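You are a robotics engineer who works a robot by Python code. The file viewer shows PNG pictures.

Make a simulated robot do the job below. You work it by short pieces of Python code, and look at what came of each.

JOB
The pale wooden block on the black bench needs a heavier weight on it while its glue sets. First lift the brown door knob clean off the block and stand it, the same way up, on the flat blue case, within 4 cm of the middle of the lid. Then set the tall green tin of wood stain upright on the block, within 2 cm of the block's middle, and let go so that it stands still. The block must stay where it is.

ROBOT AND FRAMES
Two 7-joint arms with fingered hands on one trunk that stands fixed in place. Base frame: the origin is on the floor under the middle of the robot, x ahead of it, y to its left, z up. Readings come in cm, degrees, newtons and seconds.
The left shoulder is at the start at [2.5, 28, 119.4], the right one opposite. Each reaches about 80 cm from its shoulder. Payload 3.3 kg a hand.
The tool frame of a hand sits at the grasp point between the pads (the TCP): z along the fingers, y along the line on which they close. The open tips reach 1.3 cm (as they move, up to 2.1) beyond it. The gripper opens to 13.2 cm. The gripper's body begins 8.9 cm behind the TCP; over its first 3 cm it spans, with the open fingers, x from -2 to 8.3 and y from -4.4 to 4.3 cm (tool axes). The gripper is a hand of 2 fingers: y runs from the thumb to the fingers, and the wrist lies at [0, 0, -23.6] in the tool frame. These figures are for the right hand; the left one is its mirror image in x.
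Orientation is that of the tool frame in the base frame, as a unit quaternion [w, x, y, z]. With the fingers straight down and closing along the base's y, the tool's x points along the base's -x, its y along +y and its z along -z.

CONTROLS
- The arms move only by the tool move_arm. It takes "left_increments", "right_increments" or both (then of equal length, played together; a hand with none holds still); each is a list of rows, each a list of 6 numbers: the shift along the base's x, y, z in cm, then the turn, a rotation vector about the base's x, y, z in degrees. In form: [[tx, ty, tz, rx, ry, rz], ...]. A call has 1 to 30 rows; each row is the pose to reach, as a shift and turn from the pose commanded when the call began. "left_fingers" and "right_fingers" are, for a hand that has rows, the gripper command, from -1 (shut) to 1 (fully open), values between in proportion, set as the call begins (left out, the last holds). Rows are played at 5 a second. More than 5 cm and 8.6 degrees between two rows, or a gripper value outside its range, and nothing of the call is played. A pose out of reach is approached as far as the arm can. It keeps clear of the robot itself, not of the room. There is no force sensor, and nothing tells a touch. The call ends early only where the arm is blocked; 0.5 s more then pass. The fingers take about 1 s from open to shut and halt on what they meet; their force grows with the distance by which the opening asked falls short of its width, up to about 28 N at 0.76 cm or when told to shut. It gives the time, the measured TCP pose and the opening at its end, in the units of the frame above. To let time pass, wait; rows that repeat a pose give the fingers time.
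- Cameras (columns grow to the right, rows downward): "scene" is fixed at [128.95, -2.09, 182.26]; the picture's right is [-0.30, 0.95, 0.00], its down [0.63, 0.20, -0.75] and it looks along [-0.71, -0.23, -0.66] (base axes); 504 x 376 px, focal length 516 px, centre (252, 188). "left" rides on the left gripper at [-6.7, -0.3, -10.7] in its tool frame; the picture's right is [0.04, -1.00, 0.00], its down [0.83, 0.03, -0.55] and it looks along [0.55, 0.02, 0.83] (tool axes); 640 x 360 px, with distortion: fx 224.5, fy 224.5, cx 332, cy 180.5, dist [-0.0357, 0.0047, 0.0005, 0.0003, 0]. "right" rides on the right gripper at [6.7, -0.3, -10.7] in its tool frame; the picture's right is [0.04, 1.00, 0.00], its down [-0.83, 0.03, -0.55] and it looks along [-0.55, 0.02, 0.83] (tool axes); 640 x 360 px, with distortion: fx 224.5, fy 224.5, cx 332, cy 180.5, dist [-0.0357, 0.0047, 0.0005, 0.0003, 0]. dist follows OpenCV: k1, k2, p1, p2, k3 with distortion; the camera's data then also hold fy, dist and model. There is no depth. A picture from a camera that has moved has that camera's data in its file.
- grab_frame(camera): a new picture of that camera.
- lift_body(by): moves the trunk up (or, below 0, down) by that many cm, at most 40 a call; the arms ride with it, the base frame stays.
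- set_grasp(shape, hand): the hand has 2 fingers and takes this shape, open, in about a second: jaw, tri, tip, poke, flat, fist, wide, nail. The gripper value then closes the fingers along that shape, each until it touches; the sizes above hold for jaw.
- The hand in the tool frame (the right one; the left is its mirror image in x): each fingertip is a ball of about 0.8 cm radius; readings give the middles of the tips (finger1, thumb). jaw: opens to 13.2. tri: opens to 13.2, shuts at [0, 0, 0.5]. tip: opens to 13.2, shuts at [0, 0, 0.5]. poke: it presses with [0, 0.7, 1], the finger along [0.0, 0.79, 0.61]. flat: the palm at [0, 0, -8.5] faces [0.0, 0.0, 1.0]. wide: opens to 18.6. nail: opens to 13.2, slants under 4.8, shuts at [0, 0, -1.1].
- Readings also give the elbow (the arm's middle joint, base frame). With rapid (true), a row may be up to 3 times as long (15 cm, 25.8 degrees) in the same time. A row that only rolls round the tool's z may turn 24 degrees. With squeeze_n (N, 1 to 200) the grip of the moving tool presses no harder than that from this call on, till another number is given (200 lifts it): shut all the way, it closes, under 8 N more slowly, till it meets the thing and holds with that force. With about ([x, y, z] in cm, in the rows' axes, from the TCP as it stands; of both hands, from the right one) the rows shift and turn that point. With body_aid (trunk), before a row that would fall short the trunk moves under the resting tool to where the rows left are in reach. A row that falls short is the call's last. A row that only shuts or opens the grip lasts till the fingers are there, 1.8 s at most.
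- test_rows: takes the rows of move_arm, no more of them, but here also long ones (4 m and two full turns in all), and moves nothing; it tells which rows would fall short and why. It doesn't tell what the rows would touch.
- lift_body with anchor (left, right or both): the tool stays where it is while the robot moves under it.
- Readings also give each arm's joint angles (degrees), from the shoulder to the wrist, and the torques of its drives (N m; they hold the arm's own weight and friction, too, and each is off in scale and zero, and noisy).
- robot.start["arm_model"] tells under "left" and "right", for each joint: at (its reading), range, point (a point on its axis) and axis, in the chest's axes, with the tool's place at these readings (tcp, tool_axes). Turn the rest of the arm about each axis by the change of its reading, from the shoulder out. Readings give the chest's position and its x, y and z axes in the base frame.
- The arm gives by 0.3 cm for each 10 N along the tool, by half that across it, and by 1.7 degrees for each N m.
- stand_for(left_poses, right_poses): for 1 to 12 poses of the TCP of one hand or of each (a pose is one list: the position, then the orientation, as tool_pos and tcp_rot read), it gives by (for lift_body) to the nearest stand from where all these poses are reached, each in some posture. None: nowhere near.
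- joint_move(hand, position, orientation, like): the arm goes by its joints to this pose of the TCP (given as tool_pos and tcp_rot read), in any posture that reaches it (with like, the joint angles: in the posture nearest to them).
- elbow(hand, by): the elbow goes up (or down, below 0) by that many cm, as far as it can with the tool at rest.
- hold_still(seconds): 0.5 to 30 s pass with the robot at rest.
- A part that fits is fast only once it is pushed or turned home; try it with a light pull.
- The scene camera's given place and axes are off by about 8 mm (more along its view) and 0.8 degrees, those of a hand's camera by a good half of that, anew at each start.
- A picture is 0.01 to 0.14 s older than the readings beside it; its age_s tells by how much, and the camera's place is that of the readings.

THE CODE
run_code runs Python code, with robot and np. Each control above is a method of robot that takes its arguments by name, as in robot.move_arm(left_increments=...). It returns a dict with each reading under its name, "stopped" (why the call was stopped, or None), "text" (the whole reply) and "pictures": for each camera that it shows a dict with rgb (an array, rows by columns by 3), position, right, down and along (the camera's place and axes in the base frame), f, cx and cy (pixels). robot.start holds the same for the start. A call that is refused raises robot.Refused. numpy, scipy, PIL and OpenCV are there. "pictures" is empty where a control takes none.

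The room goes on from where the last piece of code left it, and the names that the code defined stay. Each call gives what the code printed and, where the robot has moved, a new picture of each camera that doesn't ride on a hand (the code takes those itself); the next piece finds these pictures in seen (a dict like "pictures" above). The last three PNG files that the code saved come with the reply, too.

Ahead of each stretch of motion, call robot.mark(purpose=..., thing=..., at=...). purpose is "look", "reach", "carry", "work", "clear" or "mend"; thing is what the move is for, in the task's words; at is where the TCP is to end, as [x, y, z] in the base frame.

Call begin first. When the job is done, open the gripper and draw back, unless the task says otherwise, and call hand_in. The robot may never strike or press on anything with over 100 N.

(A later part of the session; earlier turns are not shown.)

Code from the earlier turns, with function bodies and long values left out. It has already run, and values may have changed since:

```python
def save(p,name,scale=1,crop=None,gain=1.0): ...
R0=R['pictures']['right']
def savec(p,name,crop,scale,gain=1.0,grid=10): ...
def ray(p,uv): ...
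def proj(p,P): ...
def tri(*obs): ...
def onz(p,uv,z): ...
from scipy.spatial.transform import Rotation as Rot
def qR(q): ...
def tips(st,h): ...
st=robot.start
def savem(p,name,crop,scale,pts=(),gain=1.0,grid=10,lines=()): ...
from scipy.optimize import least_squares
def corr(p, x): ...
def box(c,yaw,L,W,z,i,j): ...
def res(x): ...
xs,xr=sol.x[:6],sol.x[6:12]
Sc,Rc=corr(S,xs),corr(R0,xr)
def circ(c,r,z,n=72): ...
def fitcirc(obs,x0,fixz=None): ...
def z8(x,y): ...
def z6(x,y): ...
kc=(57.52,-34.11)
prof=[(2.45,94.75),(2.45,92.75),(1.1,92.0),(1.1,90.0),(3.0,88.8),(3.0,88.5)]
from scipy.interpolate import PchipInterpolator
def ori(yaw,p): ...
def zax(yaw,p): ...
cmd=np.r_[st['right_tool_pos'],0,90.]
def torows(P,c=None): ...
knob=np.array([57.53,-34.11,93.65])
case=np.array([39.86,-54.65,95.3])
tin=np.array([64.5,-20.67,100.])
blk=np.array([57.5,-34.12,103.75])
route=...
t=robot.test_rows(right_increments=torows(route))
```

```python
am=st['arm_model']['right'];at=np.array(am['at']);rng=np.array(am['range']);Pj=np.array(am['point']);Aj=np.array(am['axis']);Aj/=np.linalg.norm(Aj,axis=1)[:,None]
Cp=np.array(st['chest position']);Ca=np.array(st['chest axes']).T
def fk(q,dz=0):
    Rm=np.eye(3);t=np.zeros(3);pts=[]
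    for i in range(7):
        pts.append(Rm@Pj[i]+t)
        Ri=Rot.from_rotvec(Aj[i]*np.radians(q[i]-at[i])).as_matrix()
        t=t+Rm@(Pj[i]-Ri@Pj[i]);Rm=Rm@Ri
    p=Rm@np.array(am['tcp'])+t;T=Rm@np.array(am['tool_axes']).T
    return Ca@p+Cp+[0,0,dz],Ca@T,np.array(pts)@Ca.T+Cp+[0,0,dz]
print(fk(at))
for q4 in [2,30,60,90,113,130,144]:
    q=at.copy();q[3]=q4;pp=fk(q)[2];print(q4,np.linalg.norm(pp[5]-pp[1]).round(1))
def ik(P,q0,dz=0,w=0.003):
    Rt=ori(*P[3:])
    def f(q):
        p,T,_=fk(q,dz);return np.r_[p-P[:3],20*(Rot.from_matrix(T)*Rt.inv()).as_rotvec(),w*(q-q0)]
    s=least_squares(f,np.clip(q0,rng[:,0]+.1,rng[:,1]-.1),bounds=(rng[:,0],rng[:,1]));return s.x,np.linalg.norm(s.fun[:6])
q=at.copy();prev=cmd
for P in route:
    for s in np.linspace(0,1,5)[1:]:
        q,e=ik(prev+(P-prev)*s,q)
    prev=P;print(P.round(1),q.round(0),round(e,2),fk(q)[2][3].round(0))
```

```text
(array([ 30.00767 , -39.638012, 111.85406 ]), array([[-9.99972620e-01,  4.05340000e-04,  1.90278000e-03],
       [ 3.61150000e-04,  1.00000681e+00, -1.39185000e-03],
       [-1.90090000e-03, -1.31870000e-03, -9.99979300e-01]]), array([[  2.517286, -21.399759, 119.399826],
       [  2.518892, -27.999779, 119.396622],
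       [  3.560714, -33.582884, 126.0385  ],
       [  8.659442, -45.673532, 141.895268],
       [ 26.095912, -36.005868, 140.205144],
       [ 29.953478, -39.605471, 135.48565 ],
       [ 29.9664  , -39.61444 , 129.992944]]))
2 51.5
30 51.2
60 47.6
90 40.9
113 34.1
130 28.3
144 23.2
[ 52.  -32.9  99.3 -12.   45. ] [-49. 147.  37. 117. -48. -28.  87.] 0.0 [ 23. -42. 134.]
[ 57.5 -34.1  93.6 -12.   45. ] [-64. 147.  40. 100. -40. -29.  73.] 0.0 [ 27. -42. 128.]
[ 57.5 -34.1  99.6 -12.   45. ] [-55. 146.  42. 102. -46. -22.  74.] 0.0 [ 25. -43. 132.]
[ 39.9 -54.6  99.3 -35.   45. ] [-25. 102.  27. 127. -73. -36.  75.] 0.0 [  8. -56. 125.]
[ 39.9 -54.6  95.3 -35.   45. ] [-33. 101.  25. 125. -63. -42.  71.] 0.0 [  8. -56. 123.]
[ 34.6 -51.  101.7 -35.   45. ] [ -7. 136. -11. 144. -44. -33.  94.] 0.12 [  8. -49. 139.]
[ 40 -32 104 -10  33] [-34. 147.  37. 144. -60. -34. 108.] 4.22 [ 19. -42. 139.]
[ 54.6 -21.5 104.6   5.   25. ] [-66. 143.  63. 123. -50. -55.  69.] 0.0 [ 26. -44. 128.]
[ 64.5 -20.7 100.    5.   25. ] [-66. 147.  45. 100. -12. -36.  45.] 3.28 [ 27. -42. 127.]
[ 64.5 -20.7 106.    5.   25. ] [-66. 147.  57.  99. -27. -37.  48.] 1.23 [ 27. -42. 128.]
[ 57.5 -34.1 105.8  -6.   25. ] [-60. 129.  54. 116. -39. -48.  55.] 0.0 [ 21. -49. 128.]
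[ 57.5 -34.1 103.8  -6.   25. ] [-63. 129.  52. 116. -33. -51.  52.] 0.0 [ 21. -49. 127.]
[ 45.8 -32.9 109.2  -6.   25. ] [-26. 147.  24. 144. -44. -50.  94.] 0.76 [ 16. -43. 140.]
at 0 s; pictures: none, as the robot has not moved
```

```python
rs=np.random.RandomState(0)
def scan(P,dz=0,n=40):
    out=[]
    for i in range(n):
        q0=rng[:,0]+rs.rand(7)*(rng[:,1]-rng[:,0]);q,e=ik(np.array(P,float),q0,dz,w=0.0005)
        if e<0.05: out.append(np.r_[q,fk(q,dz)[2][3]])
    out=sorted(out,key=lambda a:a[-1]);print(P)
    for o in out[::max(1,len(out)//9)]: print('  ',o.round(0))
np.set_printoptions(suppress=True,linewidth=150)
scan(np.r_[knob,-12,45]);scan(np.r_[case,-35,45]);scan(np.r_[tin,5,25]);scan(np.r_[tin,5,40])
def test(route,c=None):
    t=robot.test_rows(right_increments=torows(route,c));print(t['text'].split('\n')[0]);return t
for pt in (25,35,45):
  for pk in (45,55):
    route=[np.r_[knob-8*zax(-12,pk),-12,pk],np.r_[knob,-12,pk],np.r_[knob+[0,0,6],-12,pk],np.r_[case+[0,0,4],-35,pk],np.r_[case,-35,pk],np.r_[case+[-1,1,7],-35,pk],
     np.r_[48,-38,104,-15,45],np.r_[tin-10*zax(5,pt),5,pt],np.r_[tin,5,pt],np.r_[tin+[0,0,6],5,pt],np.r_[blk+[0,0,2],-6,pt],np.r_[blk,-6,pt],np.r_[blk-10*zax(-6,pt),-6,pt]]
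    print(pt,pk);t=test(route)
print(t.keys())
```

```text
[ 57.53 -34.11  93.65 -12.    45.  ]
   [ 30.  10.  -4. 102.   1. -86. -76.  19. -33.  95.]
   [ 30.  10.  -1. 101. -13. -86. -65.  19. -33.  96.]
   [ 33.  11.   4.  99. -42. -86. -41.  20. -34.  96.]
   [ 52.  34. -29.  93. -80. -64.  26.  23. -43. 106.]
   [ 71.  44. -65.  95. -70. -50.  43.  24. -47. 113.]
   [ 85.  46. -87.  96. -63. -43.  51.  25. -47. 117.]
   [ 101.   43. -112.   98.  -53.  -36.   61.   26.  -46.  122.]
   [119. -23. 146. 101.  20. -23. 120.  28. -18. 130.]
   [119. -23. 147. 101.  20. -23. 120.  28. -18. 130.]
   [119. -23. 147. 101.  20. -23. 120.  28. -18. 130.]
[ 39.86 -54.65  95.3  -35.    45.  ]
   [ 15.   9.  35. 127.   1. -98. -92.  11. -34.  92.]
   [ 11.  15.  27. 127.  17. -98. -97.  10. -37.  92.]
   [   9.   20.   22.  127.   28.  -99. -100.    9.  -39.   93.]
   [   7.   30.   11.  126.   48. -100. -105.    8.  -43.   95.]
   [  52.   -9.   84.  124.  -84. -104.  -70.   25.  -26.  101.]
   [ 31.  80. -23. 124. -84. -46.  67.   8. -57. 115.]
   [ 84. -13.  83. 124.  84. -46. 110.  31. -24. 116.]
   [ 90. -13.  90. 125.  77. -45. 109.  32. -24. 119.]
   [-65.  95.  63. 125. -71. -43.  69.   8. -57. 120.]
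   [-24. 122.  -4. 126. -39. -39.  77.  12. -53. 132.]
   [-33. 147. -21. 127. -10. -37.  86.  18. -45. 138.]
[ 64.5  -20.67 100.     5.    25.  ]
   [ 34.   2. -13.  95.   2. -62. -83.  21. -28.  96.]
   [ 37.  12. -21.  95.  -7. -62. -62.  21. -33.  98.]
   [  35.  -23.    9.   94.   20.  -58. -129.   20.  -17.   98.]
   [ 46.  24. -36.  94. -18. -59. -34.  23. -38. 101.]
   [ 50.  27. -43.  94. -20. -58. -25.  24. -40. 103.]
   [ 57.  32. -53.  94. -23. -56. -13.  25. -41. 106.]
   [ 60.  33. -57.  94. -24. -56.  -9.  25. -42. 107.]
   [ 72.  36. -75.  94. -26. -52.   8.  26. -43. 112.]
   [ 75.  37. -79.  94. -26. -52.  11.  27. -43. 113.]
   [ 100.   32. -116.   94.  -23.  -45.   39.   29.  -41.  122.]
[ 64.5  -20.67 100.     5.    40.  ]
   [ 44.  -5.  -8.  87.  10. -80. -95.  24. -25. 100.]
   [  45.   -6.   -9.   86.   20.  -80. -105.   24.  -24.  100.]
   [  45.   -8.   -8.   85.   29.  -79. -114.   24.  -23.  101.]
   [  46.   -9.   -8.   85.   32.  -79. -117.   25.  -23.  101.]
   [  46.  -10.   -8.   85.   34.  -78. -120.   25.  -23.  101.]
   [ 51.   7. -11.  83. -47. -75. -36.  26. -31. 103.]
   [ 78.  27. -62.  79. -61. -46.  20.  29. -39. 114.]
   [ 84.  29. -74.  80. -58. -40.  27.  29. -40. 117.]
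   [ 95.  29. -92.  82. -52. -32.  37.  29. -40. 121.]
   [ 102.   27. -105.   83.  -47.  -27.   45.   29.  -39.  124.]
   [ 119.   17. -139.   85.  -30.  -17.   65.   29.  -34.  130.]
25 45
right hand would fall short: row 9, 10 (row 9: joint 1, 2 at its end (1 is at the shoulder); short by 6.4 cm and 0.0 degrees; another posture of the arm reaches the last pose; with body_aid the robot looks for a place from which the rows are in reach)
25 55
right hand would fall short: row 9, 10 (row 9: joint 1, 2 at its end (1 is at the shoulder); short by 6.4 cm and 0.0 degrees; another posture of the arm reaches the last pose; with body_aid the robot looks for a place from which the rows are in reach)
35 45
right hand would fall short: row 9, 10 (row 9: joint 1, 2 at its end (1 is at the shoulder); short by 6.8 cm and 0.0 degrees; another posture of the arm reaches the last pose; with body_aid the robot looks for a place from which the rows are in reach)
35 55
right hand would fall short: row 9, 10 (row 9: joint 1, 2 at its end (1 is at the shoulder); short by 6.8 cm and 0.0 degrees; another posture of the arm reaches the last pose; with body_aid the robot looks for a place from which the rows are in reach)
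45 45
right hand would fall short: row 8, 9, 10, 11 (row 8: joint 1, 2 at its end (1 is at the shoulder); short by 1.0 cm and 1.0 degrees; another posture of the arm reaches the last pose; with body_aid the robot looks for a place from which the rows are in reach)
45 55
right hand would fall short: row 8, 9, 10, 11 (row 8: joint 1, 2 at its end (1 is at the shoulder); short by 1.0 cm and 1.0 degrees; another posture of the arm reaches the last pose; with body_aid the robot looks for a place from which the rows are in reach)
dict_keys(['stopped', 'text', 'right hand would fall short', 'right fingertips at the last pose, as now bent (base frame)', 'pictures'])
at 0 s; pictures: scene
```

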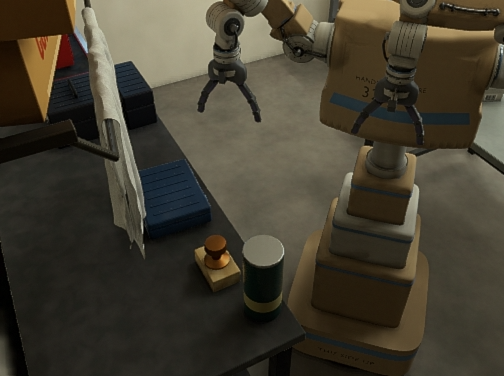

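```python
def mkroute(pk,pt,yk=-12,yc=-35,yt=5,yb=-6):
    return [np.r_[knob-9*zax(yk,pk),yk,pk],np.r_[knob,yk,pk],np.r_[knob+[0,0,6],yk,pk],np.r_[case+[0,0,4],yc,pk],np.r_[case,yc,pk],np.r_[case+[-1,1,7],yc,pk],
     np.r_[48,-38,104,-15,40],np.r_[tin-10*zax(yt,pt),yt,pt],np.r_[tin,yt,pt],np.r_[tin+[0,0,6],yt,pt],np.r_[blk+[0,0,2],yb,pt],np.r_[blk,yb,pt],np.r_[blk-10*zax(yb,pt),yb,pt]]
def follow(route,q,prev,dz=0):
    for P in route:
        for s in np.linspace(0,1,5)[1:]:
            q,e=ik(prev+(P-prev)*s,q,dz)
        prev=P;print(P.round(1),q.round(0),round(e,2),fk(q,dz)[2][3].round(0))
route=mkroute(40,25)
for q0 in ([50,50,-35,112,-70,-55,45],[80,55,-75,112,-60,-45,60],[40,25,-20,112,-50,-85,-10]):
    q1,e=ik(route[0],np.array(q0,float));print('goal',q1.round(0),e)
    for s in np.linspace(0,1,9):
        p,T,pp=fk(at+(q1-at)*s);print('  ',p.round(0),T[:,2].round(2),pp[3].round(0))
    follow(route,q1,route[0])
print('trunk lower')
c0=cmd-[0,0,12,0,0]
follow(route,at,c0,-12)
```

```text
goal [ 99.  47. -94. 122. -84. -45.  84.] 0.015497056565165911
   [ 30. -40. 112.] [ 0. -0. -1.] [  9. -46. 142.]
   [ 30. -47. 110.] [ 0.16  0.01 -0.99] [  4. -50. 138.]
   [ 29. -51. 106.] [ 0.25  0.02 -0.97] [  1. -54. 133.]
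   [ 30. -52. 100.] [ 0.29  0.04 -0.95] [  1. -56. 127.]
   [ 33. -50.  95.] [ 0.33  0.05 -0.94] [  4. -57. 121.]
   [ 37. -46.  92.] [ 0.37  0.04 -0.93] [  9. -57. 118.]
   [ 42. -41.  92.] [ 0.45 -0.02 -0.89] [ 14. -55. 117.]
   [ 46. -36.  94.] [ 0.58 -0.09 -0.81] [ 20. -52. 118.]
   [ 51. -33.  99.] [ 0.75 -0.16 -0.64] [ 24. -48. 122.]
[ 50.8 -32.7  99.4 -12.   40. ] [ 99.  47. -95. 122. -84. -45.  85.] 0.0 [ 24. -48. 122.]
[ 57.5 -34.1  93.6 -12.   40. ] [ 90.  47. -99. 101. -53. -47.  53.] 0.0 [ 24. -47. 118.]
[ 57.5 -34.1  99.6 -12.   40. ] [ 98.  47. -95. 103. -66. -42.  60.] 0.0 [ 25. -47. 122.]
[ 39.9 -54.6  99.3 -35.   40. ] [102.  85. -96. 130. -82. -45.  75.] 0.0 [  8. -57. 120.]
[ 39.9 -54.6  95.3 -35.   40. ] [  96.   87. -101.  128.  -68.  -52.   67.] 0.0 [  7. -57. 119.]
[ 38.9 -53.6 102.3 -35.   40. ] [ 153.   79. -145.  135.  -84.  -38.   85.] 0.0 [  8. -56. 125.]
[ 48 -38 104 -15  40] [ 136.   50. -134.  130.  -65.  -33.   87.] 0.0 [ 18. -49. 132.]
[ 55.5 -21.5 104.2   5.   25. ] [ 120.   32. -129.  121.  -40.  -53.   70.] 0.0 [ 26. -42. 130.]
[ 64.5 -20.7 100.    5.   25. ] [ 110.   25. -134.   94.  -19.  -42.   53.] 0.0 [ 29. -38. 126.]
[ 64.5 -20.7 106.    5.   25. ] [ 118.   26. -129.   97.  -29.  -37.   57.] 0.0 [ 28. -39. 130.]
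[ 57.5 -34.1 105.8  -6.   25. ] [ 127.   47. -136.  116.  -34.  -47.   59.] 0.0 [ 21. -48. 130.]
[ 57.5 -34.1 103.8  -6.   25. ] [ 123.   47. -138.  116.  -30.  -50.   56.] 0.0 [ 22. -48. 129.]
[ 48.5 -33.2 108.   -6.   25. ] [ 140.   44. -141.  139.  -57.  -52.   90.] 0.0 [ 19. -47. 135.]
goal [ 99.  47. -94. 122. -84. -45.  84.] 0.006715099864079119
   [ 30. -40. 112.] [ 0. -0. -1.] [  9. -46. 142.]
   [ 30. -47. 110.] [ 0.16  0.01 -0.99] [  4. -50. 138.]
   [ 29. -51. 106.] [ 0.25  0.02 -0.97] [  1. -54. 133.]
   [ 30. -52. 100.] [ 0.29  0.04 -0.95] [  1. -56. 127.]
   [ 33. -50.  95.] [ 0.33  0.06 -0.94] [  4. -57. 121.]
   [ 37. -45.  92.] [ 0.37  0.04 -0.93] [  9. -57. 118.]
   [ 42. -41.  92.] [ 0.45 -0.02 -0.89] [ 14. -55. 117.]
   [ 46. -36.  94.] [ 0.58 -0.09 -0.81] [ 20. -52. 118.]
   [ 51. -33.  99.] [ 0.75 -0.16 -0.64] [ 24. -48. 122.]
[ 50.8 -32.7  99.4 -12.   40. ] [ 99.  47. -95. 122. -84. -45.  85.] 0.0 [ 24. -48. 122.]
[ 57.5 -34.1  93.6 -12.   40. ] [ 90.  47. -99. 101. -53. -47.  53.] 0.0 [ 24. -47. 118.]
[ 57.5 -34.1  99.6 -12.   40. ] [ 98.  47. -95. 103. -66. -42.  60.] 0.0 [ 25. -47. 122.]
[ 39.9 -54.6  99.3 -35.   40. ] [102.  85. -96. 130. -82. -45.  75.] 0.0 [  8. -57. 120.]
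[ 39.9 -54.6  95.3 -35.   40. ] [  96.   87. -101.  128.  -68.  -52.   67.] 0.0 [  7. -57. 119.]
[ 38.9 -53.6 102.3 -35.   40. ] [ 153.   79. -145.  135.  -84.  -38.   85.] 0.0 [  8. -56. 125.]
[ 48 -38 104 -15  40] [ 136.   50. -134.  130.  -65.  -33.   87.] 0.0 [ 18. -49. 132.]
[ 55.5 -21.5 104.2   5.   25. ] [ 120.   32. -129.  121.  -40.  -53.   70.] 0.0 [ 26. -42. 130.]
[ 64.5 -20.7 100.    5.   25. ] [ 110.   25. -134.   94.  -19.  -42.   53.] 0.0 [ 29. -38. 126.]
[ 64.5 -20.7 106.    5.   25. ] [ 118.   26. -129.   97.  -29.  -37.   57.] 0.0 [ 28. -39. 130.]
[ 57.5 -34.1 105.8  -6.   25. ] [ 127.   47. -136.  116.  -34.  -47.   59.] 0.0 [ 21. -48. 130.]
[ 57.5 -34.1 103.8  -6.   25. ] [ 123.   47. -138.  116.  -30.  -50.   56.] 0.0 [ 22. -48. 129.]
[ 48.5 -33.2 108.   -6.   25. ] [ 140.   44. -141.  139.  -57.  -52.   90.] 0.0 [ 19. -47. 135.]
goal [  26.   -3.   13.  124.  -37. -100.  -59.] 0.008103282815781484
   [ 30. -40. 112.] [ 0. -0. -1.] [  9. -46. 142.]
   [ 36. -42. 110.] [ 0.32  0.11 -0.94] [  6. -52. 136.]
   [ 42. -44. 109.] [ 0.6   0.17 -0.78] [  5. -56. 128.]
   [ 47. -45. 109.] [ 0.81  0.16 -0.57] [  5. -57. 119.]
   [ 50. -46. 109.] [ 0.93  0.05 -0.37] [  7. -55. 110.]
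   [ 52. -47. 108.] [ 0.96 -0.1  -0.27] [  9. -51. 103.]
   [ 53. -45. 106.] [ 0.92 -0.23 -0.31] [ 12. -45.  97.]
   [ 53. -41. 102.] [ 0.85 -0.26 -0.45] [ 15. -36.  94.]
   [ 51. -33.  99.] [ 0.75 -0.16 -0.64] [ 17. -27.  94.]
[ 50.8 -32.7  99.4 -12.   40. ] [  26.   -3.   13.  124.  -37. -100.  -59.] 0.0 [ 17. -27.  94.]
[ 57.5 -34.1  93.6 -12.   40. ] [ 29.  17.  -4. 103. -30. -79. -42.] 0.0 [ 18. -36.  96.]
[ 57.5 -34.1  99.6 -12.   40. ] [ 35.   7.   7. 106. -35. -91. -52.] 0.0 [ 21. -32.  97.]
[ 39.9 -54.6  99.3 -35.   40. ] [  26.   -0.   48.  131.  -23. -100.  -87.] 0.0 [ 16. -30.  94.]
[ 39.9 -54.6  95.3 -35.   40. ] [ 19.  -2.  49. 129. -25. -91. -84.] 0.0 [ 13. -29.  92.]
[ 38.9 -53.6 102.3 -35.   40. ] [  30.    1.   47.  136.  -22. -108.  -89.] 0.0 [ 18. -30.  95.]
[ 48 -38 104 -15  40] [  34.   -7.   25.  131.  -30. -110.  -79.] 0.0 [ 20. -25.  96.]
[ 55.5 -21.5 104.2   5.   25. ] [ 28.   6.  -6. 121. -32. -80. -53.] 0.0 [ 18. -31.  95.]
[ 64.5 -20.7 100.    5.   25. ] [ 40.  16. -26.  95. -11. -61. -52.] 0.0 [ 22. -35.  99.]
[ 64.5 -20.7 106.    5.   25. ] [ 44.  10. -16.  97. -22. -70. -53.] 0.0 [ 24. -32. 100.]
[ 57.5 -34.1 105.8  -6.   25. ] [ 32.   4.  14. 116. -35. -80. -62.] 0.0 [ 20. -31.  96.]
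[ 57.5 -34.1 103.8  -6.   25. ] [ 28.   9.   9. 116. -31. -76. -59.] 0.0 [ 18. -33.  95.]
[ 48.5 -33.2 108.   -6.   25. ] [ 30. -19.  27. 139. -27. -96. -93.] 0.0 [ 18. -20.  96.]
trunk lower
[ 50.8 -32.7  99.4 -12.   40. ] [-29. 147.  40. 122. -56. -16.  90.] 0.0 [ 17. -42. 128.]
[ 57.5 -34.1  93.6 -12.   40. ] [-46. 147.  40. 106. -47. -22.  78.] 0.0 [ 23. -42. 123.]
[ 57.5 -34.1  99.6 -12.   40. ] [-39. 147.  43. 103. -53. -13.  76.] 0.0 [ 21. -42. 125.]
[ 39.9 -54.6  99.3 -35.   40. ] [ -3. 111.  25. 129. -82. -21.  80.] 0.0 [  6. -55. 119.]
[ 39.9 -54.6  95.3 -35.   40. ] [ -8. 108.  22. 131. -80. -28.  81.] 0.0 [  7. -55. 117.]
[ 38.9 -53.6 102.3 -35.   40. ] [  1. 116.  26. 130. -84. -14.  82.] 0.0 [  5. -54. 121.]
[ 48 -38 104 -15  40] [-19. 136.  41. 123. -64.  -9.  83.] 0.0 [ 12. -47. 128.]
[ 55.5 -21.5 104.2   5.   25. ] [-43. 147.  59. 119. -54. -33.  76.] 0.0 [ 21. -42. 125.]
[ 64.5 -20.7 100.    5.   25. ] [-66. 147.  72.  96. -43. -35.  49.] 0.33 [ 27. -42. 117.]
[ 64.5 -20.7 106.    5.   25. ] [-66. 147.  86.  91. -55. -32.  45.] 0.39 [ 27. -41. 117.]
[ 57.5 -34.1 105.8  -6.   25. ] [-60. 128.  86. 111. -70. -36.  58.] 0.0 [ 20. -49. 117.]
[ 57.5 -34.1 103.8  -6.   25. ] [-63. 127.  84. 112. -67. -38.  58.] 0.0 [ 21. -49. 116.]
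[ 48.5 -33.2 108.   -6.   25. ] [-42. 127.  78. 133. -84. -26.  84.] 0.0 [ 16. -50. 121.]
at 0 s; pictures: none, as the robot has not moved
```

```python
tw0=np.array([44.5,-62.9]);twn=np.array([-0.584,0.812])
def pathinfo(q0,q1):
    Ps=[];m=[]
    for s in np.linspace(0,1,21):
        p,T,pp=fk(q0+(q1-q0)*s);Ps.append(p)
        pts=np.array([p+T@v for v in ([0,8.3,1.3],[0,-8.3,1.3],[8.3,0,-8.9],[0,0,-23.6])])
        m.append([pts[:,2].min(),((pts[:,:2]-tw0)@twn).min(),np.linalg.norm(pts[:,:2]-tin[:2],axis=1).min()])
    Ps=np.array(Ps);d=Ps[-1]-Ps[0];d/=np.linalg.norm(d);r=Ps-Ps[0];dev=np.linalg.norm(r-np.outer(r@d,d),axis=1).max()
    return 'dev %.1f sink %.1f len %.1f minz %.1f towel %.1f tin %.1f'%(dev,min(Ps[0,2],Ps[-1,2])-Ps[:,2].min(),np.linalg.norm(np.diff(Ps,axis=0),axis=1).sum(),*np.min(m,0))
def family(P):
    out=[]
    for q0 in [[30,0,10,120,-30,-95,-60],[30,15,0,120,-50,-90,-35],[35,25,-10,120,-60,-80,-10],[40,35,-20,118,-70,-70,10],[55,45,-40,118,-75,-60,35],[75,50,-65,118,-70,-50,55],[100,47,-95,118,-65,-45,70]]:
        q,e=ik(P,np.array(q0,float),w=0.002)
        if e<.05 and not any(np.abs(q-o).max()<3 for o in out): out.append(q)
    return out
for P in [np.r_[knob-9*zax(-12,30),-12,30],np.r_[50,-33,102,-12,30],np.r_[50,-33,102,-12,20],np.r_[52,-33,102,-5,30]]:
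    print(P.round(1))
    for q in family(P): print('   ',q.round(0),fk(q)[2][3].round(0),pathinfo(at,q))
print('natural change of posture?')
for pk,yc in [(30,-35),(30,-20),(30,-50),(25,-40),(35,-10)]:
    print(pk,yc,end=' ');test(mkroute(pk,25,yc=yc))
```

```text
[ 49.9 -32.5  98.2 -12.   30. ]
    [ 17.  24.  -6. 129. -33. -84. -29.] [ 12. -40.  94.] dev 9.6 sink 0.0 len 34.5 minz 95.3 towel 5.8 tin 12.4
    [ 18.  19.   0. 129. -48. -85. -23.] [ 13. -38.  94.] dev 10.2 sink 0.0 len 35.0 minz 95.0 towel 5.9 tin 12.4
    [ 19.  16.   4. 129. -57. -85. -19.] [ 13. -36.  94.] dev 10.6 sink 0.1 len 35.6 minz 94.9 towel 6.0 tin 12.4
    [ 19.  14.   6. 129. -63. -86. -17.] [ 14. -35.  93.] dev 11.0 sink 0.4 len 36.1 minz 94.7 towel 6.0 tin 12.4
    [ 102.   42. -111.  128.  -84.  -62.  102.] [ 26. -46. 122.] dev 21.2 sink 10.3 len 60.2 minz 85.3 towel 14.7 tin 12.4
[ 50 -33 102 -12  30]
    [ 20.   6.   8. 132. -34. -92. -52.] [ 15. -31.  93.] dev 10.1 sink 0.0 len 34.1 minz 99.2 towel 5.0 tin 12.5
    [ 21.   2.  12. 132. -42. -92. -50.] [ 15. -30.  93.] dev 10.1 sink 0.0 len 33.9 minz 99.1 towel 4.9 tin 12.5
    [ 22.   0.  14. 132. -45. -92. -49.] [ 15. -29.  93.] dev 10.2 sink 0.0 len 33.9 minz 99.1 towel 4.9 tin 12.5
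    [ 111.   43. -113.  130.  -84.  -55.  102.] [ 25. -46. 126.] dev 19.6 sink 11.5 len 57.6 minz 87.4 towel 14.6 tin 12.5
[ 50 -33 102 -12  20]
    [ 34.  48. -30. 133. -54. -82.  20.] [ 16. -49. 104.] dev 14.4 sink 3.3 len 40.1 minz 96.1 towel 5.6 tin 12.4
    [ 33.  44. -24. 133. -62. -83.  23.] [ 16. -48. 102.] dev 14.8 sink 4.1 len 41.1 minz 95.8 towel 5.9 tin 12.4
    [ 32.  43. -22. 133. -66. -83.  24.] [ 16. -47. 102.] dev 15.1 sink 4.3 len 41.5 minz 95.7 towel 6.0 tin 12.4
    [ 37.  51. -35. 133. -48. -82.  19.] [ 16. -50. 105.] dev 14.3 sink 3.0 len 40.0 minz 96.3 towel 5.4 tin 12.4
    [ 52.  61. -62. 133. -19. -82.   9.] [ 16. -52. 110.] dev 13.7 sink 0.9 len 38.9 minz 97.0 towel 4.6 tin 12.4
[ 52 -33 102  -5  30]
    [ 25. -11.  22. 127. -31. -87. -81.] [ 16. -24.  94.] dev 14.2 sink 0.0 len 41.3 minz 99.3 towel 2.6 tin 11.4
    [ 27. -14.  29. 127. -44. -88. -75.] [ 17. -22.  95.] dev 14.2 sink 0.0 len 40.7 minz 99.3 towel 2.3 tin 11.4
    [ 29. -17.  33. 127. -52. -88. -72.] [ 18. -21.  95.] dev 14.4 sink 0.0 len 40.7 minz 99.3 towel 2.1 tin 11.4
    [ 62.  52. -46. 125. -84. -59.  53.] [ 20. -50. 111.] dev 17.5 sink 5.5 len 48.8 minz 94.7 towel 8.0 tin 11.4
    [ 75.  57. -66. 126. -74. -56.  56.] [ 20. -51. 115.] dev 17.6 sink 5.7 len 49.7 minz 94.1 towel 8.5 tin 11.4
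    [ 99.  58. -97. 126. -61. -54.  61.] [ 20. -51. 121.] dev 17.4 sink 6.7 len 50.9 minz 92.3 towel 10.1 tin 11.4
natural change of posture?
30 -35 right hand would fall short: row 2, 9, 10 (row 2: joint 1, 2 at its end (1 is at the shoulder); short by 0.8 cm and 0.0 degrees; another posture of the arm reaches the last pose; with body_aid the robot looks for a place from which the rows are in reach)
30 -20 right hand would fall short: row 2, 9, 10 (row 2: joint 1, 2 at its end (1 is at the shoulder); short by 0.8 cm and 0.0 degrees; another posture of the arm reaches the last pose; with body_aid the robot looks for a place from which the rows are in reach)
30 -50 right hand would fall short: row 2, 9, 10 (row 2: joint 1, 2 at its end (1 is at the shoulder); short by 0.8 cm and 0.0 degrees; another posture of the arm reaches the last pose; with body_aid the robot looks for a place from which the rows are in reach)
25 -40 right hand would fall short: row 1, 2, 9, 10 (row 1: joint 1, 2, 5 at its end (1 is at the shoulder); short by 1.5 cm and 4.0 degrees; another posture of the arm reaches the last pose; with body_aid the robot looks for a place from which the rows are in reach)
35 -10 right hand would fall short: row 9, 10 (row 9: joint 1, 2 at its end (1 is at the shoulder); short by 6.2 cm and 0.0 degrees; another posture of the arm reaches the last pose; with body_aid the robot looks for a place from which the rows are in reach)
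at 0 s; pictures: scene
```

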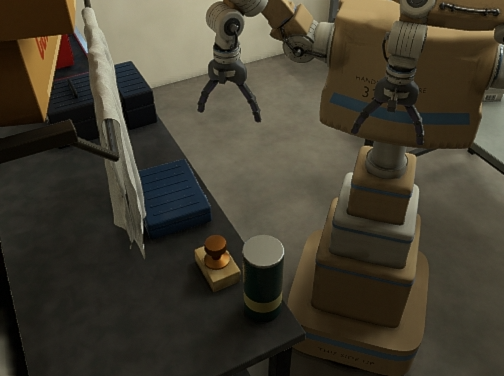

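```python
def margin(P,dz,q0):
    # best margin of joints 1,2,4,5 in the elbow-up family
    Rt=ori(*P[3:]);best=None
    def f(q):
        p,T,_=fk(q,dz);mm=np.minimum(q-rng[:,0],rng[:,1]-q)
        return np.r_[3*(p-P[:3]),150*(Rot.from_matrix(T)*Rt.inv()).as_rotvec(),0.02*np.maximum(0,25-mm),0.0005*(q-q0)]
    s=least_squares(f,q0);q=s.x;return q,np.minimum(q-rng[:,0],rng[:,1]-q).min()
for dz in (0,-10,-14,-18,-22):
  for yt,pt in ((5,25),(25,25),(5,40),(25,40),(25,15)):
    o=[]
    for P in (np.r_[tin,yt,pt],np.r_[tin+[0,0,5.5],yt,pt]):
        q,m=margin(P,dz,np.array([-55.,140,55,100,-35,-35,55]));o.append((q.round(0),round(m,1)))
    print(dz,yt,pt,*o[0],*o[1])
print(robot.stand_for(right_poses=[list(map(float,np.r_[P[:3],np.roll(ori(*P[3:]).as_quat(),1)])) for P in mkroute(45,25)[:12]])['text'])
```

```text
0 5 25 [-71. 155.  48.  94. -20. -43.  52.] -7.5 [-64. 153.  53.  96. -29. -38.  55.] -5.8
0 25 25 [-69. 147.  37.  90.   8. -19.  29.] -2.9 [-62. 145.  41.  93.  -1. -16.  31.] 2.3
0 5 40 [-67. 158.  54.  84. -37. -20.  57.] -11.1 [-62. 157.  59.  84. -44. -16.  56.] -10.3
0 25 40 [-66. 151.  46.  82. -17.  -3.  35.] -4.2 [-60. 150.  50.  82. -24.   1.  36.] -3.0
0 25 15 [-74. 148.  31.  89.  27. -26.  22.] -8.2 [-66. 144.  35.  94.  18. -24.  25.] -0.0
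-10 5 25 [-60. 152.  58.  96. -36. -34.  56.] -4.8 [-56. 151.  63.  94. -44. -28.  56.] -4.4
-10 25 25 [-58. 143.  46.  93.  -9. -12.  33.] 3.8 [-53. 142.  53.  91. -18.  -7.  34.] 4.7
-10 5 40 [-58. 157.  62.  81. -49. -11.  55.] -10.3 [-55. 159.  67.  76. -56.  -6.  52.] -11.5
-10 25 40 [-57. 150.  55.  80. -31.   5.  35.] -2.9 [-53. 151.  60.  75. -39.  11.  33.] -4.2
-10 25 15 [-60. 142.  39.  97.  10. -22.  27.] 5.0 [-55. 140.  45.  97.  -1. -18.  30.] 7.1
-14 5 25 [-57. 151.  62.  95. -42. -30.  56.] -4.4 [-53. 152.  68.  90. -49. -24.  55.] -4.7
-14 25 25 [-54. 142.  51.  92. -16.  -9.  34.] 4.6 [-51. 142.  58.  88. -25.  -3.  34.] 4.6
-14 5 40 [-56. 158.  66.  78. -54.  -7.  53.] -11.1 [-52. 161.  70.  70. -60.  -1.  48.] -13.6
-14 25 40 [-54. 151.  59.  77. -37.   9.  34.] -3.6 [-51. 153.  63.  69. -44.  16.  30.] -6.3
-14 25 15 [-56. 140.  43.  97.   2. -19.  29.] 6.6 [-52. 139.  50.  96.  -8. -14.  32.] 7.9
-18 5 25 [-54. 152.  66.  92. -47. -25.  55.] -4.5 [-51. 153.  72.  86. -53. -19.  52.] -5.7
-18 25 25 [-52. 142.  56.  90. -22.  -5.  34.] 4.7 [-49. 143.  63.  84. -31.   1.  33.] 3.6
-18 5 40 [-53. 160.  69.  72. -58.  -3.  49.] -12.6 [-48. 164.  68.  62. -62.   6.  45.] -17.2
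-18 25 40 [-52. 152.  62.  71. -42.  14.  31.] -5.3 [-48. 157.  64.  61. -49.  22.  28.] -9.9
-18 25 15 [-53. 139.  48.  96.  -5. -15.  31.] 7.7 [-50. 139.  56.  93. -16. -10.  33.] 8.0
-22 5 25 [-52. 152.  70.  88. -51. -21.  53.] -5.3 [-49. 155.  76.  79. -57. -15.  49.] -7.6
-22 25 25 [-50. 143.  61.  86. -29.  -0.  34.] 4.0 [-48. 145.  68.  78. -37.   6.  31.] 1.5
-22 5 40 [-50. 163.  69.  65. -61.   3.  46.] -15.7 [-44. 170.  63.  51. -62.  15.  42.] -22.6
-22 25 40 [-49. 155.  64.  64. -47.  19.  29.] -8.4 [-44. 163.  57.  51. -47.  32.  29.] -15.6
-22 25 15 [-50. 139.  54.  94. -13. -11.  32.] 8.1 [-48. 140.  62.  89. -23.  -6.  33.] 7.3
by: 0.0
at 0 s; pictures: scene
```

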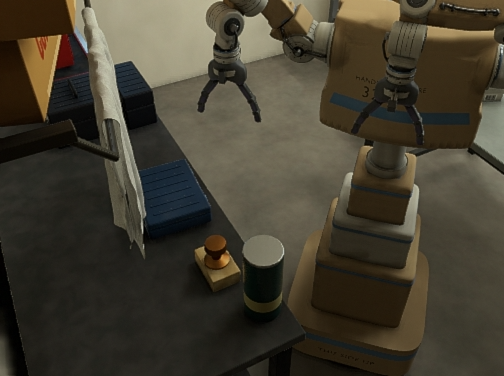

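```python
for yt,pt in ((30,25),(35,25),(40,25),(35,30),(40,30),(45,30),(40,35)):
    o=[]
    for P in (np.r_[tin-10*zax(yt,pt),yt,pt],np.r_[tin,yt,pt],np.r_[tin+[0,0,5.5],yt,pt]):
        q,m=margin(P,0,np.array([-55.,140,55,100,-35,-35,55]));o+=[q.round(0),round(m,1)]
    print(yt,pt,*o)
    r=mkroute(48,pt,yk=-5,yc=-30,yt=yt,yb=12);r[6]=np.r_[48,-40,104,5,40];test(r)
```

```text
30 25 [-52. 131.  27. 110.   9. -14.  20.] 13.9 [-69. 146.  35.  87.  12. -11.  26.] -3.4 [-62. 144.  40.  90.   3.  -8.  28.] 3.1
right hand would fall short: row 9 (row 9: joint 1, 2 at its end (1 is at the shoulder); short by 0.7 cm and 0.0 degrees; another posture of the arm reaches the last pose; with body_aid the robot looks for a place from which the rows are in reach)
35 25 [-53. 130.  25. 105.  12.  -5.  17.] 13.5 [-70. 146.  34.  83.  15.  -4.  24.] -4.4 [-63. 144.  38.  86.   7.  -1.  25.] 2.8
right hand would fall short: row 9 (row 9: joint 1, 2 at its end (1 is at the shoulder); short by 1.2 cm and 0.0 degrees; another posture of the arm reaches the last pose; with body_aid the robot looks for a place from which the rows are in reach)
40 25 [-54. 131.  24.  98.  16.   5.  16.] 12.0 [-72. 146.  34.  78.  18.   5.  23.] -5.9 [-65. 144.  37.  81.  11.   7.  24.] 1.5
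right hand would fall short: row 9 (row 9: joint 1, 2 at its end (1 is at the shoulder); short by 1.6 cm and 0.0 degrees; another posture of the arm reaches the last pose; with body_aid the robot looks for a place from which the rows are in reach)
35 30 [-51. 131.  31. 103.   1.  -1.  20.] 15.1 [-69. 147.  37.  82.   7.   0.  26.] -2.5 [-62. 145.  41.  84.  -1.   3.  27.] 2.3
right hand would fall short: row 9 (row 9: joint 1, 2 at its end (1 is at the shoulder); short by 0.7 cm and 0.0 degrees; another posture of the arm reaches the last pose; with body_aid the robot looks for a place from which the rows are in reach)
40 30 [-52. 131.  30.  97.   5.   8.  18.] 13.9 [-70. 147.  37.  77.  10.   8.  23.] -3.9 [-63. 145.  40.  79.   2.  11.  24.] 2.2
right hand would fall short: row 9 (row 9: joint 1, 2 at its end (1 is at the shoulder); short by 0.8 cm and 0.0 degrees; another posture of the arm reaches the last pose; with body_aid the robot looks for a place from which the rows are in reach)
45 30 [-54. 132.  29.  90.   8.  17.  16.] 11.8 [-72. 147.  37.  72.  13.  16.  22.] -5.8 [-65. 145.  40.  74.   6.  19.  22.] 1.1
right hand would fall short: row 9 (row 9: joint 1, 2 at its end (1 is at the shoulder); short by 1.6 cm and 0.0 degrees; another posture of the arm reaches the last pose; with body_aid the robot looks for a place from which the rows are in reach)
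40 35 [-51. 133.  35.  95.  -6.  12.  19.] 14.0 [-68. 148.  39.  75.   2.  11.  24.] -2.5 [-62. 147.  43.  77.  -6.  15.  24.] 0.3
right hand would fall short: row 9 (row 9: joint 1, 2 at its end (1 is at the shoulder); short by 0.9 cm and 0.0 degrees; another posture of the arm reaches the last pose; with body_aid the robot looks for a place from which the rows are in reach)
at 0 s; pictures: scene
```

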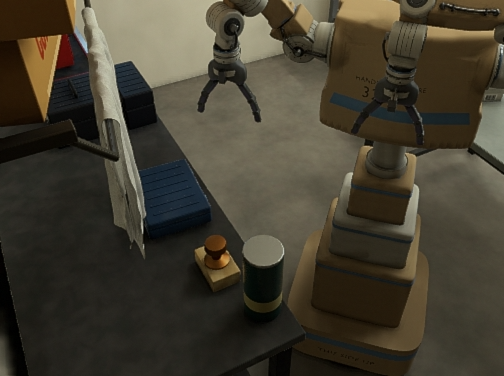

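```python
for dz in (-10,):
  for pk,yk,yc,yt,pt,yb in ((40,0,-28,30,22,10),(45,0,-25,32,20,15)):
    r=mkroute(pk,pt,yk=yk,yc=yc,yt=yt,yb=yb);r[6]=np.r_[48,-42,104,5,33];q=at.copy()
    print(dz)
    for P in r:
        q,m=margin(P,dz,q);pp=fk(q,dz)[2];print(P.round(1),q.round(0),round(m,1),'elbow',pp[3].round(0),'wrist',pp[5].round(0))
```

```text
-10
[ 50.6 -34.1  99.4   0.   40. ] [-42. 124.  56. 123. -59. -20.  62.] 21.0 elbow [ 16. -51. 122.] wrist [ 33. -34. 115.]
[ 57.5 -34.1  93.6   0.   40. ] [-51. 134.  44. 107. -38. -22.  54.] 12.6 elbow [ 21. -47. 121.] wrist [ 39. -34. 109.]
[ 57.5 -34.1  99.6   0.   40. ] [-47. 133.  53. 105. -49. -15.  54.] 14.0 elbow [ 20. -48. 122.] wrist [ 39. -34. 115.]
[ 39.9 -54.6  99.3 -28.   40. ] [ 14. 117.  -5. 130. -59. -21.  67.] 14.0 elbow [  2. -54. 123.] wrist [ 24. -46. 114.]
[ 39.9 -54.6  95.3 -28.   40. ] [ 13. 110.  -9. 131. -59. -29.  65.] 12.9 elbow [  3. -55. 120.] wrist [ 24. -46. 110.]
[ 38.9 -53.6 102.3 -28.   40. ] [ 17. 123.  -3. 132. -60. -15.  71.] 12.3 elbow [  1. -53. 125.] wrist [ 23. -45. 117.]
[ 48 -42 104   5  33] [-25. 100.  51. 123. -59. -12.  36.] 21.0 elbow [  7. -56. 115.] wrist [ 28. -44. 117.]
[ 56.5 -25.3 103.7  30.   22. ] [-43. 124.  39. 112.  -8.  -9.  24.] 22.9 elbow [ 16. -51. 121.] wrist [ 37. -36. 113.]
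[ 64.5 -20.7 100.   30.   22. ] [-58. 142.  42.  92.   1.  -8.  28.] 5.2 elbow [ 24. -45. 120.] wrist [ 46. -32. 109.]
[ 64.5 -20.7 106.   30.   22. ] [-53. 140.  49.  90.  -9.  -3.  30.] 6.6 elbow [ 23. -45. 122.] wrist [ 46. -32. 115.]
[ 57.5 -34.1 105.8  10.   22. ] [-38. 120.  43. 114. -26. -22.  35.] 27.0 elbow [ 14. -52. 121.] wrist [ 36. -38. 115.]
[ 57.5 -34.1 103.8  10.   22. ] [-41. 119.  42. 114. -22. -24.  33.] 25.2 elbow [ 15. -52. 120.] wrist [ 36. -38. 113.]
[ 48.4 -35.7 107.5  10.   22. ] [-41. 100.  70. 132. -53. -22.  38.] 12.0 elbow [  8. -56. 114.] wrist [ 27. -40. 116.]
-10
[ 51.2 -34.1 100.    0.   45. ] [-41. 128.  57. 116. -61. -12.  61.] 19.2 elbow [ 17. -50. 123.] wrist [ 34. -34. 117.]
[ 57.5 -34.1  93.6   0.   45. ] [-51. 136.  47. 102. -43. -14.  54.] 10.7 elbow [ 22. -47. 122.] wrist [ 41. -34. 110.]
[ 57.5 -34.1  99.6   0.   45. ] [-48. 135.  56.  99. -54.  -8.  53.] 11.5 elbow [ 20. -47. 123.] wrist [ 41. -34. 116.]
[ 39.9 -54.6  99.3 -25.   45. ] [ 15. 117.  -4. 125. -59. -12.  61.] 19.0 elbow [  2. -54. 123.] wrist [ 25. -48. 116.]
[ 39.9 -54.6  95.3 -25.   45. ] [ 15. 111.  -8. 127. -59. -20.  59.] 17.3 elbow [  3. -55. 120.] wrist [ 25. -48. 112.]
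[ 38.9 -53.6 102.3 -25.   45. ] [ 17. 123.  -2. 126. -60.  -6.  64.] 17.5 elbow [  1. -53. 125.] wrist [ 24. -47. 119.]
[ 48 -42 104   5  33] [-25. 100.  51. 123. -59. -12.  36.] 21.0 elbow [  7. -56. 115.] wrist [ 28. -44. 117.]
[ 56.5 -25.6 103.4  32.   20. ] [-42. 124.  35. 111.  -1.  -7.  21.] 23.4 elbow [ 16. -51. 120.] wrist [ 38. -37. 111.]
[ 64.5 -20.7 100.   32.   20. ] [-59. 141.  40.  91.   6.  -6.  26.] 5.7 elbow [ 24. -45. 119.] wrist [ 46. -32. 108.]
[ 64.5 -20.7 106.   32.   20. ] [-54. 140.  47.  90.  -4.  -2.  28.] 7.3 elbow [ 23. -45. 121.] wrist [ 46. -32. 114.]
[ 57.5 -34.1 105.8  15.   20. ] [-38. 117.  41. 112. -18. -17.  27.] 28.0 elbow [ 14. -53. 119.] wrist [ 36. -40. 114.]
[ 57.5 -34.1 103.8  15.   20. ] [-41. 116.  40. 113. -15. -19.  25.] 25.0 elbow [ 14. -53. 119.] wrist [ 36. -40. 112.]
[ 48.4 -36.6 107.2  15.   20. ] [-41.  94.  66. 129. -45. -16.  25.] 14.7 elbow [  6. -57. 112.] wrist [ 27. -42. 115.]
at 0 s; pictures: none, as the robot has not moved
```

```python
robot.mark(purpose='reach',thing='brown door knob',at=[30.4,-39.9,101.6])
r=robot.lift_body(by=-10);print(r['text'])
cmd=np.r_[r['right_tool_pos'],0,90.]
rt=mkroute(42,22,yk=0,yc=-27,yt=30,yb=10);rt[6]=np.r_[48,-42,104,5,33];test(rt)
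R1=robot.grab_frame(camera='right')['pictures']['right'];save(R1,'r.png',2,gain=1.2)
```

```text
clock: 1.8
left_tool_pos: [28.35, -1.64, 101.76]
left_tcp_rot: [-0.001, 0.0, 1.0, 0.001]
left_finger_gap: 13.22
left_shape: jaw
left_fingertips: [[0.03, 7.44, 0.55], [0.09, -7.49, 0.53]]
left_joint angles: [140.8, -11.8, -90.5, 84.3, -82.9, 46.8, -81.1]
left_joint torques: [8.77, 5.04, 2.71, -3.09, 0.22, -0.12, -0.02]
left_elbow: [22.04, 19.26, 130.14]
right_tool_pos: [30.34, -39.96, 101.68]
right_tcp_rot: [-0.001, 0.0, 1.0, 0.001]
right_finger_gap: 13.2
right_shape: jaw
right_fingertips: [[-0.02, 7.44, 0.43], [0.05, -7.38, 0.51]]
right_joint angles: [-1.9, 142.7, 19.4, 116.3, -67.2, 49.3, 49.2]
right_joint torques: [7.03, 5.75, 3.78, -4.9, 0.1, -0.14, -0.03]
right_elbow: [8.23, -44.95, 133.02]
trunk travel left (down, up): [-37.5, 38.6]
chest position: [1.59, -0.28, 109.57]
chest axes: [[0.9979, 0.0001, -0.0647], [0.0, 1.0, 0.002], [0.0647, -0.002, 0.9979]]
every row is in reach
at 2 s; pictures: scene, r.png
```

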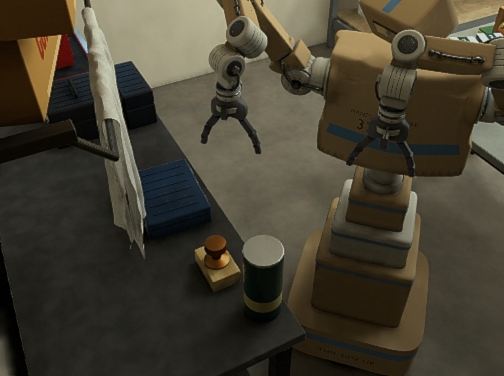

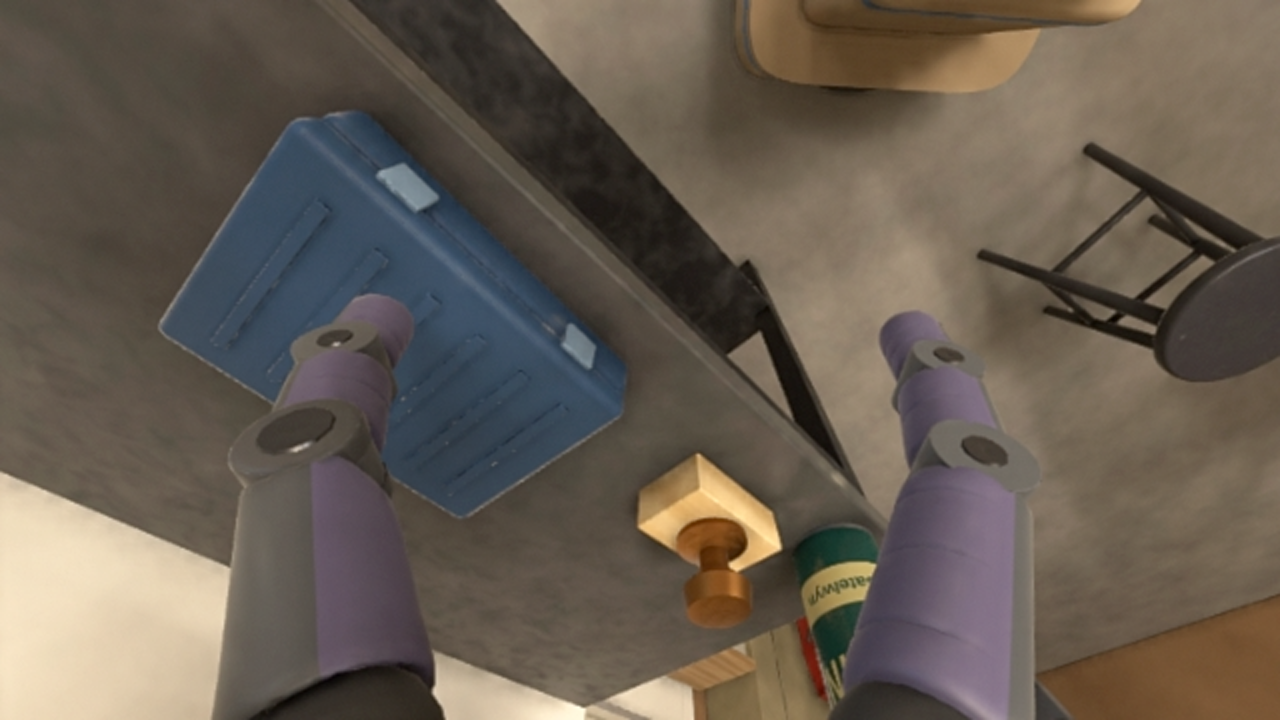

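```python
def path(wps,v=3.0,w=6.5,ease=(2,2),vend=0.35):
    W=np.vstack([cmd]+[np.array(p,float) for p in wps])
    seg=[max(np.linalg.norm(b[:3]-a[:3])/v,np.degrees((ori(*b[3:])*ori(*a[3:]).inv()).magnitude())/w,1e-3) for a,b in zip(W[:-1],W[1:])]
    s=np.r_[0,np.cumsum(seg)];f=PchipInterpolator(s,W)
    n=int(np.ceil(s[-1]+0.5*(ease[0]+ease[1])*(1-vend)))
    sp=np.ones(n)
    for i in range(min(ease[0],n)): sp[i]=min(sp[i],vend+(1-vend)*i/ease[0])
    for i in range(min(ease[1],n)): sp[n-1-i]=min(sp[n-1-i],vend+(1-vend)*i/ease[1])
    return f(np.cumsum(sp)/sp.sum()*s[-1])
def gap(g): return g/13.2*2-1
def go(P,fingers=None,**kw):
    global cmd,last
    a=dict(right_increments=torows(P),**kw)
    if fingers is not None:a['right_fingers']=float(fingers)
    r=robot.move_arm(**a);last=r
    print('stopped',r['stopped'],'cmd',np.round(P[-1],2),'\n',r['right_tool_pos'],'rot err',np.degrees((qR(r['right_tcp_rot'])*ori(*P[-1][3:]).inv()).as_rotvec()).round(2),'gap',r['right_finger_gap'],r['right_fingertips'],'\n',r['right_joint angles'],r['right_joint torques'],r['chest position'])
    if r['stopped']: print(r['text'])
    cmd=np.array(P[-1],float);return r
def shot():
    return robot.grab_frame(camera='right')['pictures']['right']
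pre=np.r_[knob-9*zax(0,42),0,42]
P=path([pre]);print(P.round(1));test(P)
robot.mark(purpose='reach',thing='brown door knob',at=list(map(float,knob)))
r2=go(P,gap(9.0))
R2=shot();R2c=corr(R2,xr)
prof=[(2.45,94.75),(2.55,92.85),(3.0,88.6)]
savem(R2,'r.png',(0,0,640,360),2,gain=1.2,grid=40,lines=[proj(R2c,circ(kc,r,z)) for r,z in prof]+[proj(R2c,circ(tin,4.15,z)) for z in (84.8,104.4)])
```

```text
[[ 31.4 -39.7 101.6   0.   87.6]
 [ 33.3 -39.1 101.4   0.   83. ]
 [ 36.2 -38.3 101.1   0.   76.2]
 [ 39.1 -37.4 100.8   0.   69.4]
 [ 42.  -36.6 100.5   0.   62.6]
 [ 45.  -35.8 100.2   0.   55.8]
 [ 47.9 -35.  100.    0.   49. ]
 [ 49.8 -34.4  99.8   0.   44.4]
 [ 50.8 -34.1  99.7   0.   42. ]]
every row is in reach
stopped None cmd [ 50.84 -34.11  99.67   0.    42.  ] 
 [50.7, -33.7, 99.66] rot err [ 0.14  0.1  -0.31] gap 8.78 [[0.02, 5.34, 0.49], [-0.05, -5.43, 0.55]] 
 [-21.7, 136.3, 31.3, 124.5, -43.3, -13.7, 68.6] [10.01, 5.71, 5.14, -3.79, 0.57, -0.84, -0.01] [1.67, -0.18, 109.23]
at 5 s; pictures: scene, r.png
```

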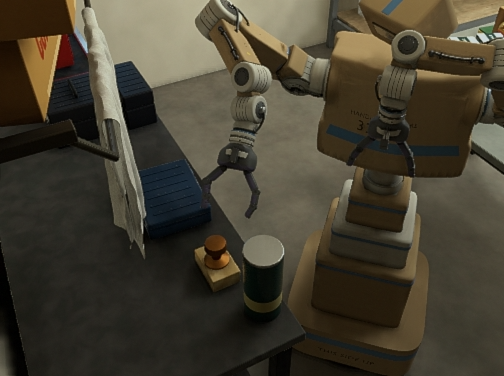

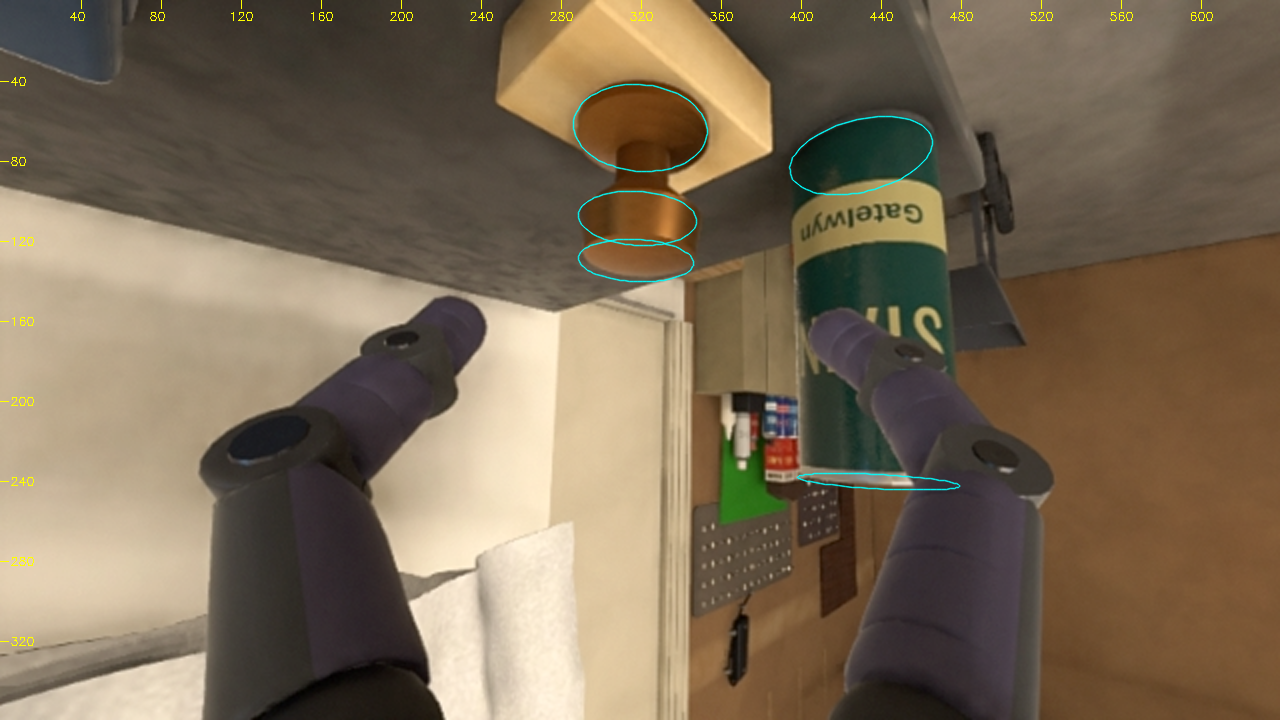

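```python
savec(R2,'r.png',(240,0,400,150),7,1.2)
savec(R1,'r1.png',(310,220,400,320),10,1.2)
savec(R2,'r2.png',(380,45,500,255),5,1.3)
```

```text
at 5 s; pictures: r.png, r1.png, r2.png
```

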